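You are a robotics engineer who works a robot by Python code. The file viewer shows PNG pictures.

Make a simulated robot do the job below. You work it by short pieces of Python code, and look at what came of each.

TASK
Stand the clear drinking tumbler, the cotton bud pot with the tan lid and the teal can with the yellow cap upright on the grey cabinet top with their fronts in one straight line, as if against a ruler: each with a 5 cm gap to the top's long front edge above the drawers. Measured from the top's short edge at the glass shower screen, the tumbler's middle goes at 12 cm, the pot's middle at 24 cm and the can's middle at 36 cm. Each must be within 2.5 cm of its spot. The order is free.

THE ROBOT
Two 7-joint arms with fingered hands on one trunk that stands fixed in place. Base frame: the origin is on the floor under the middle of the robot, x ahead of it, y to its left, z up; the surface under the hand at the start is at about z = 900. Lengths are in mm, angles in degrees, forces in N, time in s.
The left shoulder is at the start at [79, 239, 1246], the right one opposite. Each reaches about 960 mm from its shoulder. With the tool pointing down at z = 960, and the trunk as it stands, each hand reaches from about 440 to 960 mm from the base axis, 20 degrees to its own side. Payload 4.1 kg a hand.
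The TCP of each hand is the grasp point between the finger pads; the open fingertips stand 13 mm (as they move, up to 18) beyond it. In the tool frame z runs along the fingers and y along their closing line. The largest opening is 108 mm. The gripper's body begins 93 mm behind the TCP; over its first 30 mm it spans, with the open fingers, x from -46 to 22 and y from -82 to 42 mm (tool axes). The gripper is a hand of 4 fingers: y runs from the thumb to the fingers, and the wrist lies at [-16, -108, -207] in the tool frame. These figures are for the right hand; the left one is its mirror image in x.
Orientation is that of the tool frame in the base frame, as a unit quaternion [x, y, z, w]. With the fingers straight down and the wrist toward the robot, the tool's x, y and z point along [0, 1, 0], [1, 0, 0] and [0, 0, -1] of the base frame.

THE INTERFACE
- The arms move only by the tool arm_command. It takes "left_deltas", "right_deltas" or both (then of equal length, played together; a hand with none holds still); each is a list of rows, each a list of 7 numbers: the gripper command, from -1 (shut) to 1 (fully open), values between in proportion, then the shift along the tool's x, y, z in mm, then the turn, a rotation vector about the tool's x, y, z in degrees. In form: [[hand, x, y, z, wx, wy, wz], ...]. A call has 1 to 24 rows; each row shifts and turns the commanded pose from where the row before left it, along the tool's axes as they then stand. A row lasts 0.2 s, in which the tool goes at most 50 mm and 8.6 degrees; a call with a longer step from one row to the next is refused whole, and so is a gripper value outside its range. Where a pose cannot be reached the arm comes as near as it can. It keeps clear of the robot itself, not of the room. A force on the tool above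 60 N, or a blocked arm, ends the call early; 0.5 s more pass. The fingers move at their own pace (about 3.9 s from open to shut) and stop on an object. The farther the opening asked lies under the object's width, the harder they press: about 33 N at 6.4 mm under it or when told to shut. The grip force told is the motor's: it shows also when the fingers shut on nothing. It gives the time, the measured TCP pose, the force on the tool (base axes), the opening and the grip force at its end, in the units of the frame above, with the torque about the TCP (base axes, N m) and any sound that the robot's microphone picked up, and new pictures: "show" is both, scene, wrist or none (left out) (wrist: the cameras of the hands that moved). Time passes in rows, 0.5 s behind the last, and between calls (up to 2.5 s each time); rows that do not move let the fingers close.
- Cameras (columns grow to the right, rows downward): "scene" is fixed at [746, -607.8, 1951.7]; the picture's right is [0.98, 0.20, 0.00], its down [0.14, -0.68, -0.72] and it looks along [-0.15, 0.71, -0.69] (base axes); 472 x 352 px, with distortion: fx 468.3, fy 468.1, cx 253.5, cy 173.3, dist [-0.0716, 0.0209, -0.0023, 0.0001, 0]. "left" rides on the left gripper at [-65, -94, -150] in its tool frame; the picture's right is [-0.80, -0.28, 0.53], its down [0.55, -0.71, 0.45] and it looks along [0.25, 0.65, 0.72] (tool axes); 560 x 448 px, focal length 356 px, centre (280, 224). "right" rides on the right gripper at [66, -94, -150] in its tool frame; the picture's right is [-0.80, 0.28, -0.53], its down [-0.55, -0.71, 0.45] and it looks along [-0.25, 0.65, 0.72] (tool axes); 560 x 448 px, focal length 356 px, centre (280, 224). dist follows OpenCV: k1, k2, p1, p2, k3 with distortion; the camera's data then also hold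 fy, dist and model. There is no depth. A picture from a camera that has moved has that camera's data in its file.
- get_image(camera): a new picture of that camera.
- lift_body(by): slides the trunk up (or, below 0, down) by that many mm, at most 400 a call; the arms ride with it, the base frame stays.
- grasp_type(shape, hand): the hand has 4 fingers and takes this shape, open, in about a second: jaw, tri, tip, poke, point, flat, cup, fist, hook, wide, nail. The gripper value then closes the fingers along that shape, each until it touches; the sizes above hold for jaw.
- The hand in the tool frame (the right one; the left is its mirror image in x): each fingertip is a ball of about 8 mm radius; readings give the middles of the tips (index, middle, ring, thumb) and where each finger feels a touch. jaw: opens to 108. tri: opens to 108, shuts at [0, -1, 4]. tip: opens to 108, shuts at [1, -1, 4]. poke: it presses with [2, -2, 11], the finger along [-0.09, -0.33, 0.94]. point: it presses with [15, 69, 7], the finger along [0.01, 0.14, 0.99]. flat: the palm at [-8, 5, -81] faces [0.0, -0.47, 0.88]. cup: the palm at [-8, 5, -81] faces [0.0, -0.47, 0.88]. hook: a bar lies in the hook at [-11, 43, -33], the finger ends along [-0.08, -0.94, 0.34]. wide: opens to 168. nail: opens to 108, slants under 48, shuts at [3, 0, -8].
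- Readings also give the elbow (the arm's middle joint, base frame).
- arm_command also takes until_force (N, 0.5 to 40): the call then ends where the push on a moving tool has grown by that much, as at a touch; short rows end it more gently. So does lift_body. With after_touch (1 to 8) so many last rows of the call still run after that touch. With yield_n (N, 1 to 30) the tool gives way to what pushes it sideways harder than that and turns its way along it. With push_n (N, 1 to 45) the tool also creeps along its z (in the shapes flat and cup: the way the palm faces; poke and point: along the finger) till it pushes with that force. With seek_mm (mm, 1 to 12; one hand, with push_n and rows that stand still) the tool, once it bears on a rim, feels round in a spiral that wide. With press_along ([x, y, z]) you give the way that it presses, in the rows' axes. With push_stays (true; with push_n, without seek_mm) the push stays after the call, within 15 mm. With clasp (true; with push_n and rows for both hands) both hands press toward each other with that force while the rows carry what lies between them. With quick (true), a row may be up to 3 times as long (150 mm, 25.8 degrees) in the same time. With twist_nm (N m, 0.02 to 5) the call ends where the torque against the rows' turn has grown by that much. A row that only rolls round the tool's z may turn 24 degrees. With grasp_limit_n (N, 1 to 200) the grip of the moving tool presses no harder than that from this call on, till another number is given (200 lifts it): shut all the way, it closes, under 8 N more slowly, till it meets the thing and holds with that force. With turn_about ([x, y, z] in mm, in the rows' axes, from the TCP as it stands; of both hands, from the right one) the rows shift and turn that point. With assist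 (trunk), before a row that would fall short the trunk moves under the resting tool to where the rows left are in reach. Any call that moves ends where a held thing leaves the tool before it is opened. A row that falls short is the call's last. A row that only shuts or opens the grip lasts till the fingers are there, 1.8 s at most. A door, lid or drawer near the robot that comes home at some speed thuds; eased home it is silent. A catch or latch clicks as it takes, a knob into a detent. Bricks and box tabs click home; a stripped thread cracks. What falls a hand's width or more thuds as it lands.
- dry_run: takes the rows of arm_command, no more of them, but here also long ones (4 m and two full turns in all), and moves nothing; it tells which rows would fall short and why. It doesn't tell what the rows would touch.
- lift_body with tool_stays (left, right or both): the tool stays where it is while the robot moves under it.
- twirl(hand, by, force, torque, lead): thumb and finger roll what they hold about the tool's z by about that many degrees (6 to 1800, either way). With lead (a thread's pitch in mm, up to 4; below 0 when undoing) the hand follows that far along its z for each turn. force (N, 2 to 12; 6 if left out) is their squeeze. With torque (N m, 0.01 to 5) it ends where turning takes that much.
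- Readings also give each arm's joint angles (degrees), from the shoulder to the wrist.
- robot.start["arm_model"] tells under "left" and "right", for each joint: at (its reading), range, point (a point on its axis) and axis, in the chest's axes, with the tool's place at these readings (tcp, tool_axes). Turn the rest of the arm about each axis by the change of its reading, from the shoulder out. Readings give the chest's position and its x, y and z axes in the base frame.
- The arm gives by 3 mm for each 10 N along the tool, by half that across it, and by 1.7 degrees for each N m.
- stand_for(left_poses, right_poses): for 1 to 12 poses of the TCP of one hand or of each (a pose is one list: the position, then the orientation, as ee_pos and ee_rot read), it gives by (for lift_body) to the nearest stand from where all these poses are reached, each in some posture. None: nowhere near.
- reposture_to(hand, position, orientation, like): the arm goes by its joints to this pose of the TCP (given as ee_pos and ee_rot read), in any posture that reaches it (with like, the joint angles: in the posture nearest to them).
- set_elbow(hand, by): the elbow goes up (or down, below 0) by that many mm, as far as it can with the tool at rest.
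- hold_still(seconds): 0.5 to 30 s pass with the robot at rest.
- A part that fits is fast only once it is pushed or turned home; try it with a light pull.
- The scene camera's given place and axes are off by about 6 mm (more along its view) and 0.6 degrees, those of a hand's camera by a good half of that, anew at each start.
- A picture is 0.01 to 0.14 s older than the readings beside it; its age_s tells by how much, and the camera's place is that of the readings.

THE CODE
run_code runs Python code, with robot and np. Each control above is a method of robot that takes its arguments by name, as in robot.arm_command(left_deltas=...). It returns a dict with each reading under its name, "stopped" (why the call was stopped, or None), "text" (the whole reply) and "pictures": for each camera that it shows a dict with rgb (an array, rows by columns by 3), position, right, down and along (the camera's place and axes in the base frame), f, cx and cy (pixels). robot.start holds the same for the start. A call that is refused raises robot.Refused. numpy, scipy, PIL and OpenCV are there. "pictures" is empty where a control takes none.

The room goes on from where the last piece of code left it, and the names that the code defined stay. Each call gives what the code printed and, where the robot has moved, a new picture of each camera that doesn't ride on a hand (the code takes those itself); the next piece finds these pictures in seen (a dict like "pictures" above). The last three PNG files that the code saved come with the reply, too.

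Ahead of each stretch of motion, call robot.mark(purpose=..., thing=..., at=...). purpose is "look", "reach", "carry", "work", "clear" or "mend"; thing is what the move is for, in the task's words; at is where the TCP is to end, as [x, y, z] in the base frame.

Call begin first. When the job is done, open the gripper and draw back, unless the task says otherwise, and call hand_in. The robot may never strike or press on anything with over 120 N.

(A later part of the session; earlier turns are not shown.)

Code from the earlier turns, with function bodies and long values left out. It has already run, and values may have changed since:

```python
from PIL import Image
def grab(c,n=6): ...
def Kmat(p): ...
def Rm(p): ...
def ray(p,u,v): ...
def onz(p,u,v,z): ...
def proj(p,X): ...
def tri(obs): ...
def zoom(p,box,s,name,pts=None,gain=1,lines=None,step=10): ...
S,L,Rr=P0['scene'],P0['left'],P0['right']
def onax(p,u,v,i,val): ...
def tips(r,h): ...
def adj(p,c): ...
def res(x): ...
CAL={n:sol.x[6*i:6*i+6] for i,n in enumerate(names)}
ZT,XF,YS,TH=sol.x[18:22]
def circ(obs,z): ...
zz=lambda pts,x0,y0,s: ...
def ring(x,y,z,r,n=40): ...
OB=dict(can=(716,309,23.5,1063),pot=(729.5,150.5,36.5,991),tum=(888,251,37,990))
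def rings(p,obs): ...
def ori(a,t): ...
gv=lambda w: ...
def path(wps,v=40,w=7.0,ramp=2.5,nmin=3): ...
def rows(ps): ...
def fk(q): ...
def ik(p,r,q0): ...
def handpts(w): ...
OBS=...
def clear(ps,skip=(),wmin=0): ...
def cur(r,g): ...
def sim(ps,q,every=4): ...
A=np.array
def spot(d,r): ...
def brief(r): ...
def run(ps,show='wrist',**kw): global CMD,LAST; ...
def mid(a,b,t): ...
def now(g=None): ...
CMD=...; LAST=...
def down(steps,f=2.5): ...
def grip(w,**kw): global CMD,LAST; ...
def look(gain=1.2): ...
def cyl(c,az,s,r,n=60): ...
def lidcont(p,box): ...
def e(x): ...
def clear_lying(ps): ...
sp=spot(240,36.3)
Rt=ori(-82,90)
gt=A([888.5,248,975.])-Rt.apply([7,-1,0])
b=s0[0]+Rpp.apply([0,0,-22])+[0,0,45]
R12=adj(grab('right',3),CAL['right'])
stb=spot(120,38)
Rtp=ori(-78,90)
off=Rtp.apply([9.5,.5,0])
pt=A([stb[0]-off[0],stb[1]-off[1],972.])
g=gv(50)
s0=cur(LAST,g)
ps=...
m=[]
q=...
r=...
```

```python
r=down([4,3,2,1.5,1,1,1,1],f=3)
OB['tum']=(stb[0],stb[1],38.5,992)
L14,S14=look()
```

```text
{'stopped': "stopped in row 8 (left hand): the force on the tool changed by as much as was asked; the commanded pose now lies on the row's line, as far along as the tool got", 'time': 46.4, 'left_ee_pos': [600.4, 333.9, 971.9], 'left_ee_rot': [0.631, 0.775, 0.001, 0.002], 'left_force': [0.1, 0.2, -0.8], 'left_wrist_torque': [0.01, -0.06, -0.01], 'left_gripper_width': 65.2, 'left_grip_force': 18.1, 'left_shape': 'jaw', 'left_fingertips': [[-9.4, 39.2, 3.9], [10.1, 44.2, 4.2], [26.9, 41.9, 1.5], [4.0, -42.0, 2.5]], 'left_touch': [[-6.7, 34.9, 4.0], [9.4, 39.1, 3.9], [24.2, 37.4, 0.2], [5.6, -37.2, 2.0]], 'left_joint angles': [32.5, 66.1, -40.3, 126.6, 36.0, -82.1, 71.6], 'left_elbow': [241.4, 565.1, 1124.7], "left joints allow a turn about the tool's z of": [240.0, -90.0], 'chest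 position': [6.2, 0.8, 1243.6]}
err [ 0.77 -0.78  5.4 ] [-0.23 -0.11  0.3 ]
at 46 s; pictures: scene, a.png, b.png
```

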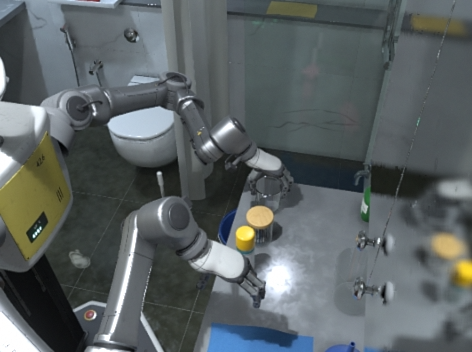

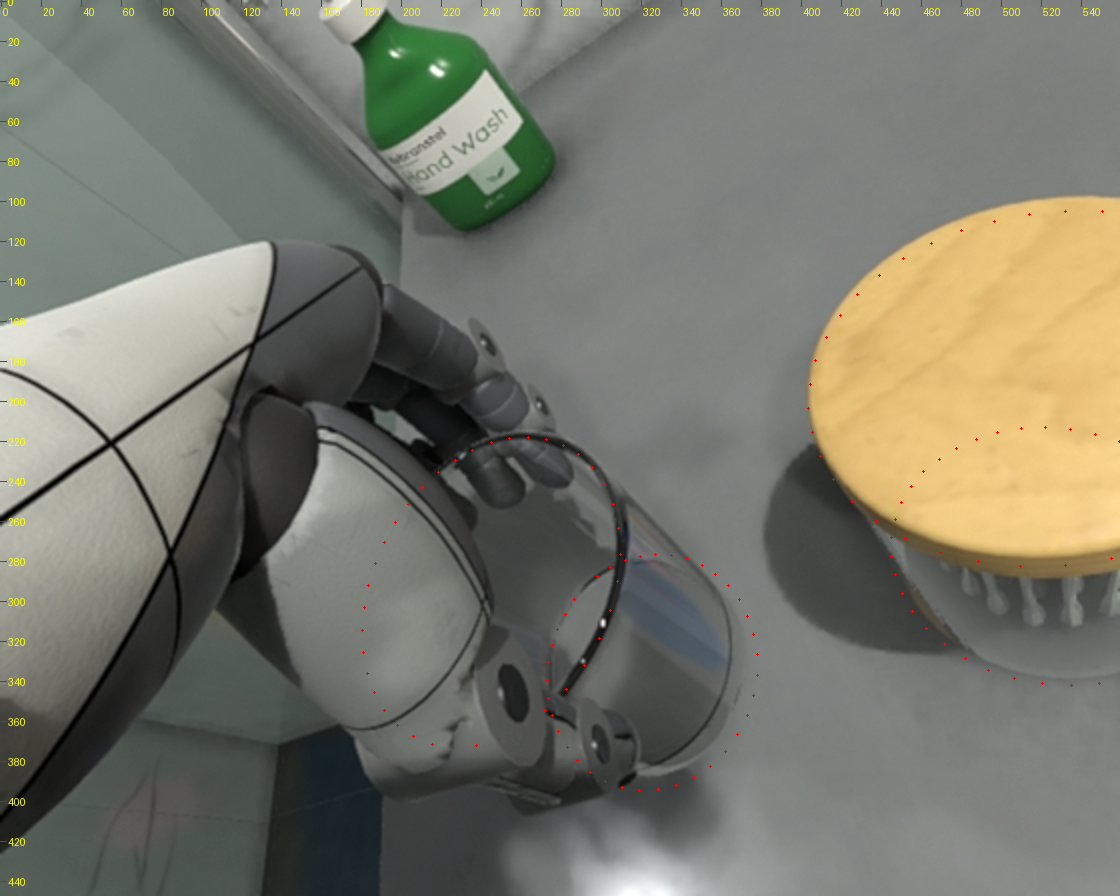

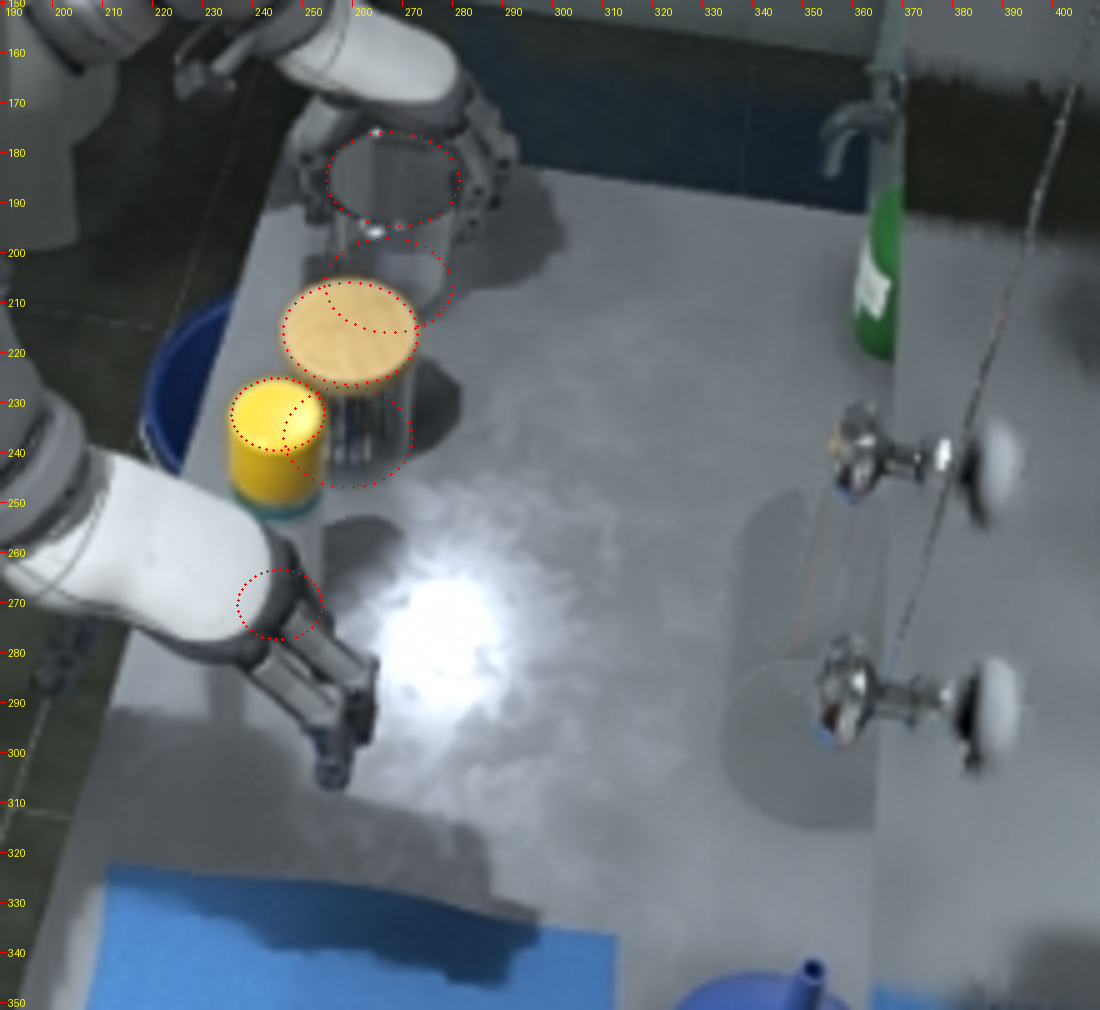

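```python
OBS['tum']=(stb[0],stb[1],38.5,993)
s0=(CMD[0],CMD[1],gv(98));end=A([550,335,1170.])
ps=path([s0,(s0[0]+[0,0,55],s0[1],1),(end,s0[1],1)],v=32)
print(len(ps),clear(ps));dr=robot.dry_run(left_deltas=rows(ps))['text'];print(dr)
robot.mark(purpose='clear',thing='clear drinking tumbler',at=end.tolist())
r=grip(98)
if r['left_gripper_width']>90 and 'every row is in reach' in dr: r=run(ps)
L15,S15=look()
zoom(S15,(205,165,305,285),9,'c.png',gain=1.1)
```

```text
10 {'can': (123, 16), 'tum': (5, 10), 'soap': (189, 5), 'jug': (265, 0), 'handle': (260, 0), 'pot': (60, 10), 'glass': (96, 9), 'top': (55, 1), 'wall': (322, 5), 'mirror': (215, 5)}
every row is in reach
left fingertips at the last pose, as now bent (base frame): [[591.0, 335.0, 1165.0], [592.0, 354.0, 1165.0], [586.0, 371.0, 1168.0], [509.0, 331.0, 1166.0]]
{'stopped': None, 'time': 48.0, 'left_ee_pos': [600.7, 333.6, 971.7], 'left_ee_rot': [0.631, 0.775, 0.0, 0.001], 'left_force': [0.0, 0.6, 0.2], 'left_mean force': [-0.17, -0.35, -0.13], 'left_wrist_torque': [0.0, 0.02, -0.01], 'left_gripper_width': 97.8, 'left_grip_force': 0.0, 'left_shape': 'jaw', 'left_fingertips': [[-9.4, 56.1, 4.0], [10.2, 57.1, 4.0], [27.3, 57.5, 0.3], [6.7, -56.0, 2.7]], 'left_joint angles': [32.6, 66.0, -40.3, 126.4, 36.0, -82.2, 71.6], 'left_elbow': [246.4, 565.4, 1126.2], "left joints allow a turn about the tool's z of": [240.0, -90.0], 'chest position': [5.9, 0.8, 1243.6]}
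{'stopped': None, 'time': 50.1, 'left_ee_pos': [551.2, 335.3, 1171.0], 'left_ee_rot': [0.631, 0.775, 0.001, 0.002], 'left_force': [-0.7, -0.1, 0.0], 'left_wrist_torque': [0.02, 0.01, -0.01], 'left_gripper_width': 105.2, 'left_grip_force': 0.0, 'left_shape': 'jaw', 'left_fingertips': [[-8.2, 59.0, 5.4], [10.8, 61.1, 4.2], [27.4, 61.8, 1.2], [7.1, -60.9, 2.2]], 'left_joint angles': [47.5, 77.7, -23.8, 136.8, 66.1, -98.1, 73.0], 'left_elbow': [249.4, 583.1, 1242.1], "left joints allow a turn about the tool's z of": [240.0, -100.0], 'chest position': [5.7, 0.7, 1243.6]}
err [1.2 0.3 1. ] [0. 0. 0.]
at 50 s; pictures: scene, a.png, b.png, c.png
```

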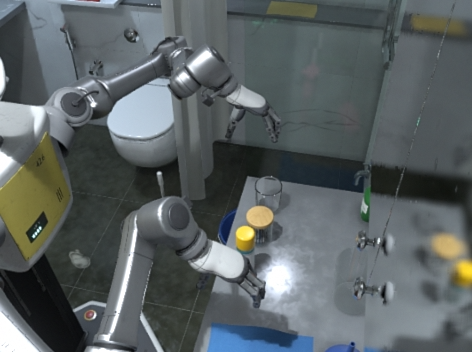

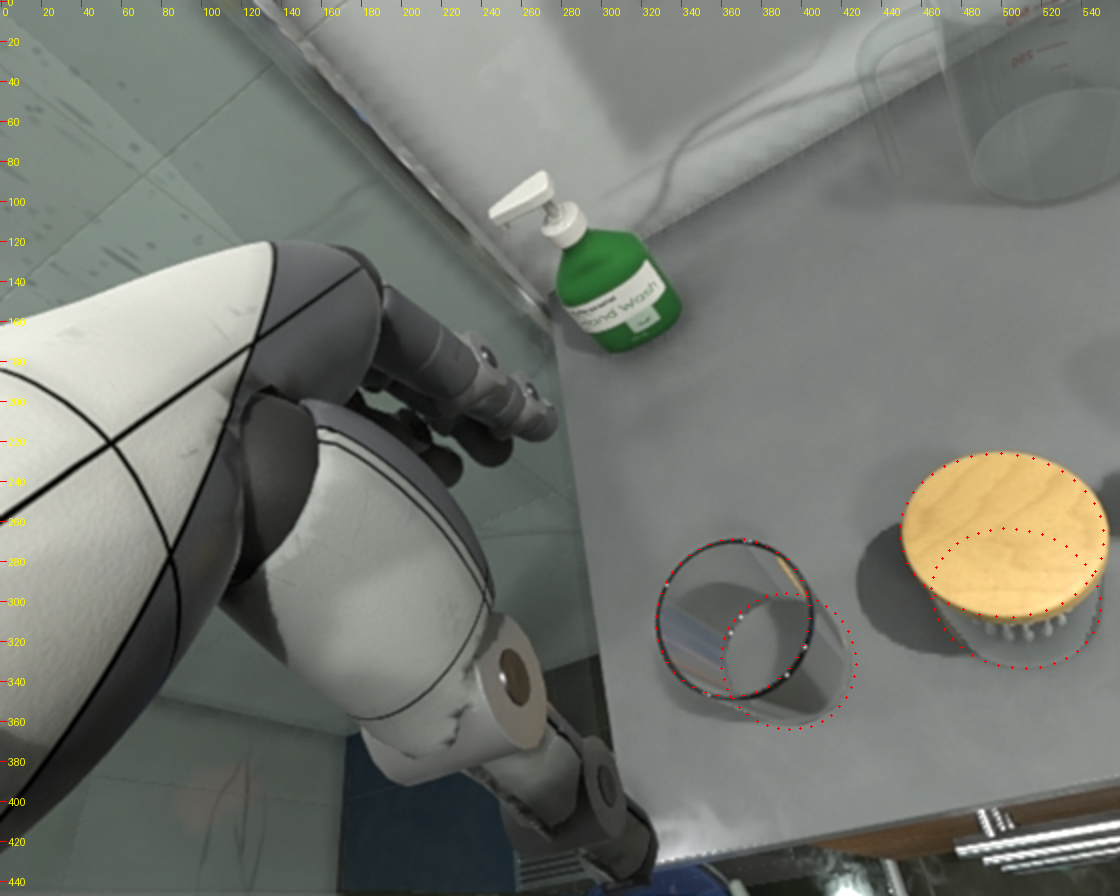

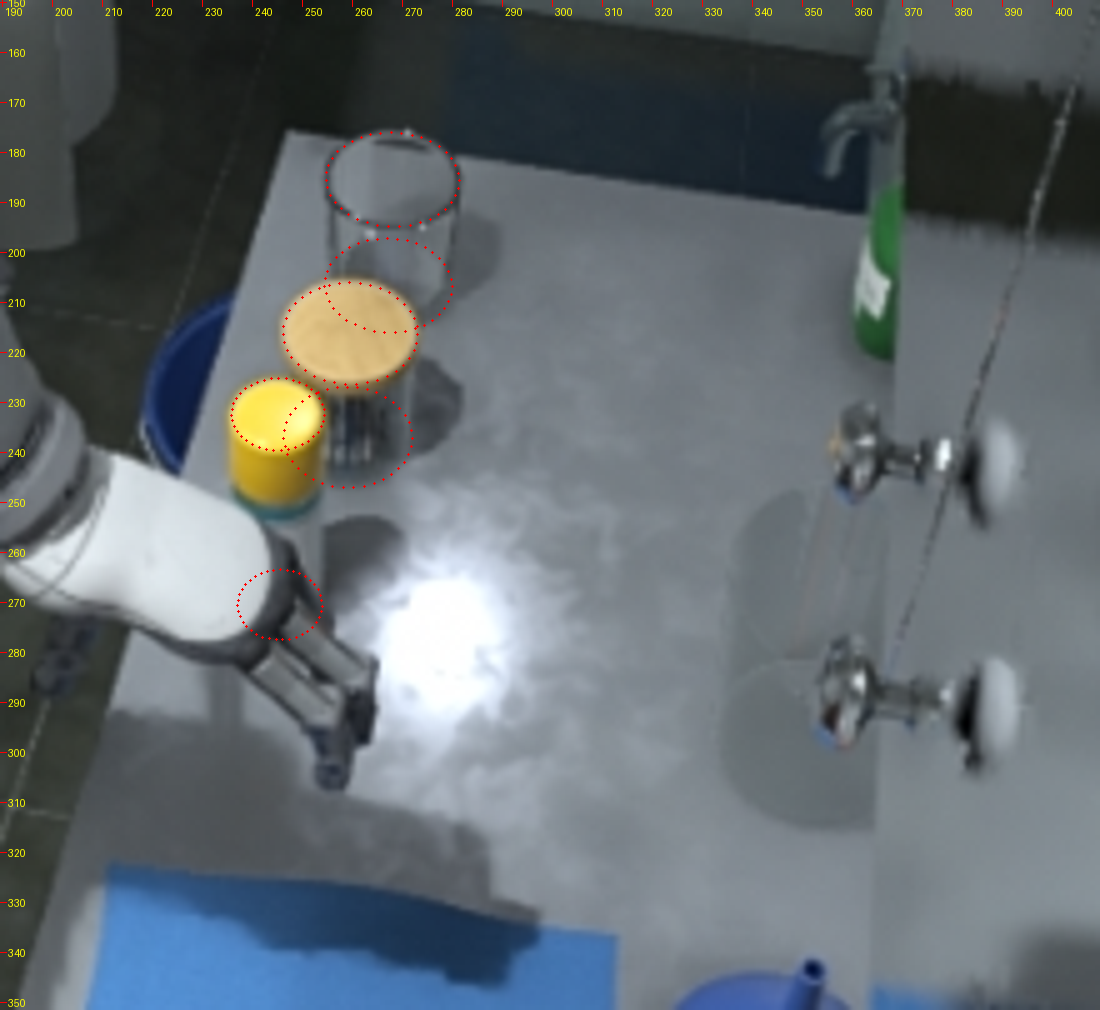

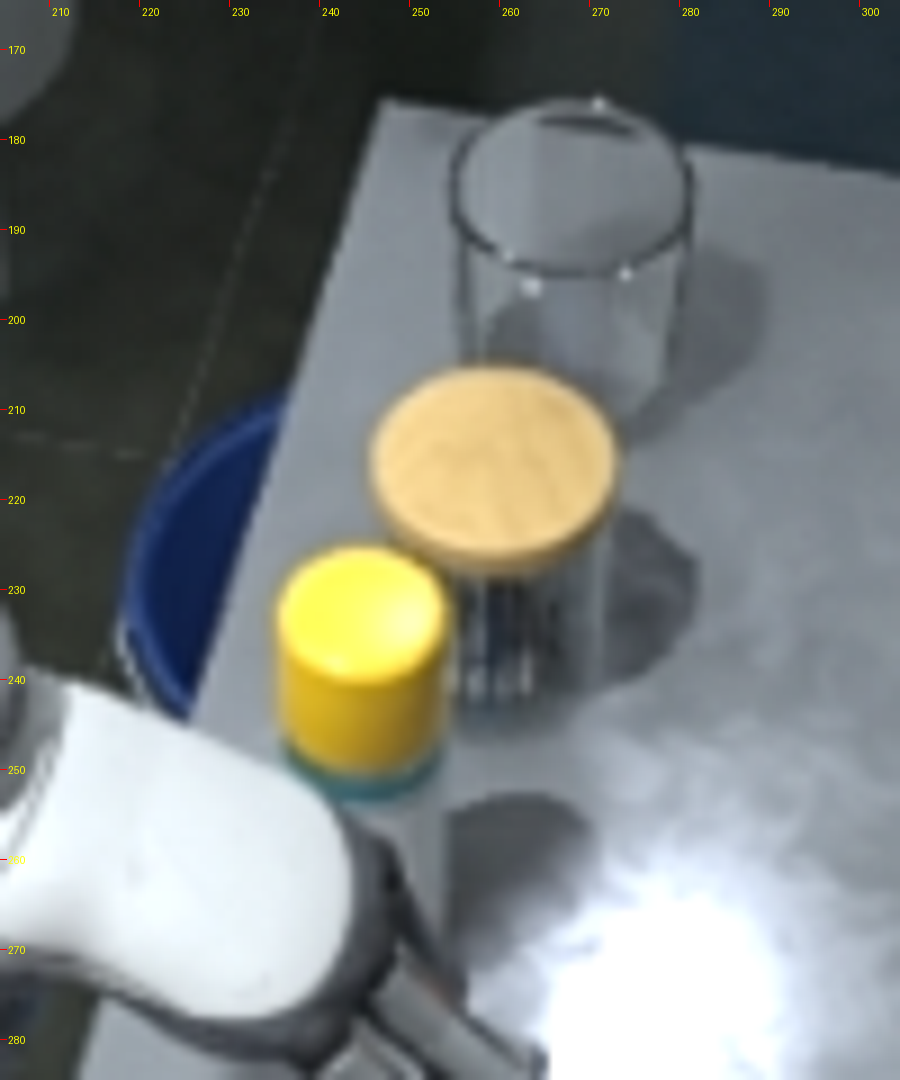

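```python
fe=A([onz(L15,u,v,ZT) for u,v in [(335,430.5),(450,408.5),(555,388)]]);se=A([onz(L15,u,v,ZT) for u,v in [(280,190),(299,327),(307,380)]])
print('front edge',fe[:,:2],'side edge',se[:,:2])
xf=fe[:,0].mean();ys=se[:,1].mean()
t=circ([(L15,u/2,v/2) for u,v in [(657,620),(680,568),(740,540),(797,567),(814,612),(790,672),(735,699),(680,678)]],992)[0]
p=circ([(L15,u/2,v/2) for u,v in [(901,530),(935,474),(1005,452),(1080,480),(1109,540),(1075,598),(1010,617),(930,588)]],993)[0]
cc=onz(S15,244.6,232.7,1063)
for n,(x,y,rr) in dict(tumbler=t,pot=p,can=(cc[0],cc[1],22.5)).items(): print(n,'gap %.0f  along %.0f'%(x-rr-xf,ys-y))
R15=grab('right',2)
Image.fromarray(np.hstack([Rr['rgb'],R15['rgb']])).save('a.png')
Image.fromarray(np.hstack([S['rgb'],grab('scene',2)['rgb']])).save('b.png')
```

```text
front edge [[509.76 437.28]
 [509.69 312.71]
 [509.94 222.18]] side edge [[878.37 460.39]
 [634.7  462.69]
 [567.78 462.43]]
tumbler gap 48  along 119
pot gap 49  along 239
can gap 50  along 360
at 50 s; pictures: a.png, b.png
```

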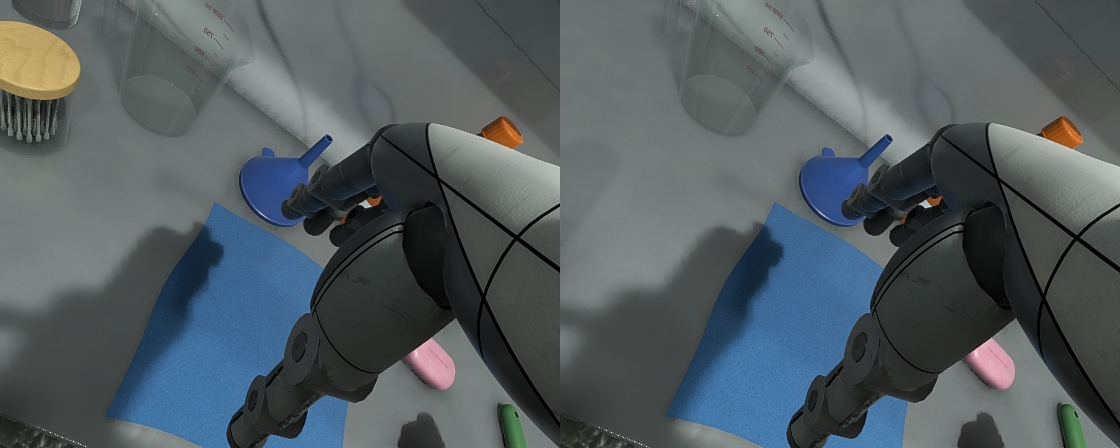

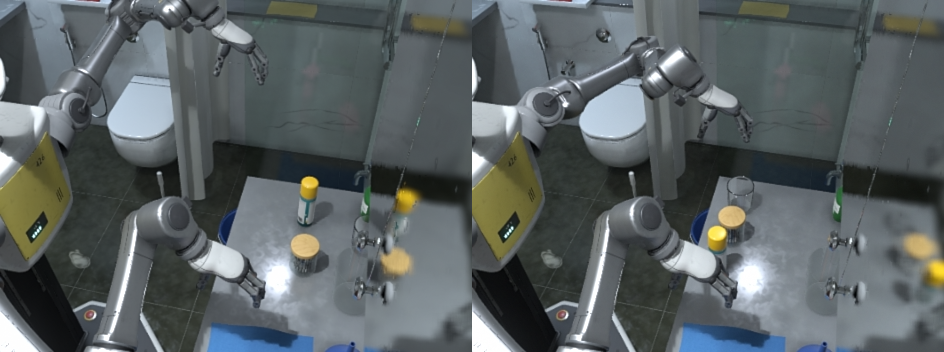

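Request:
hand_in()

```text
Handed in.
```

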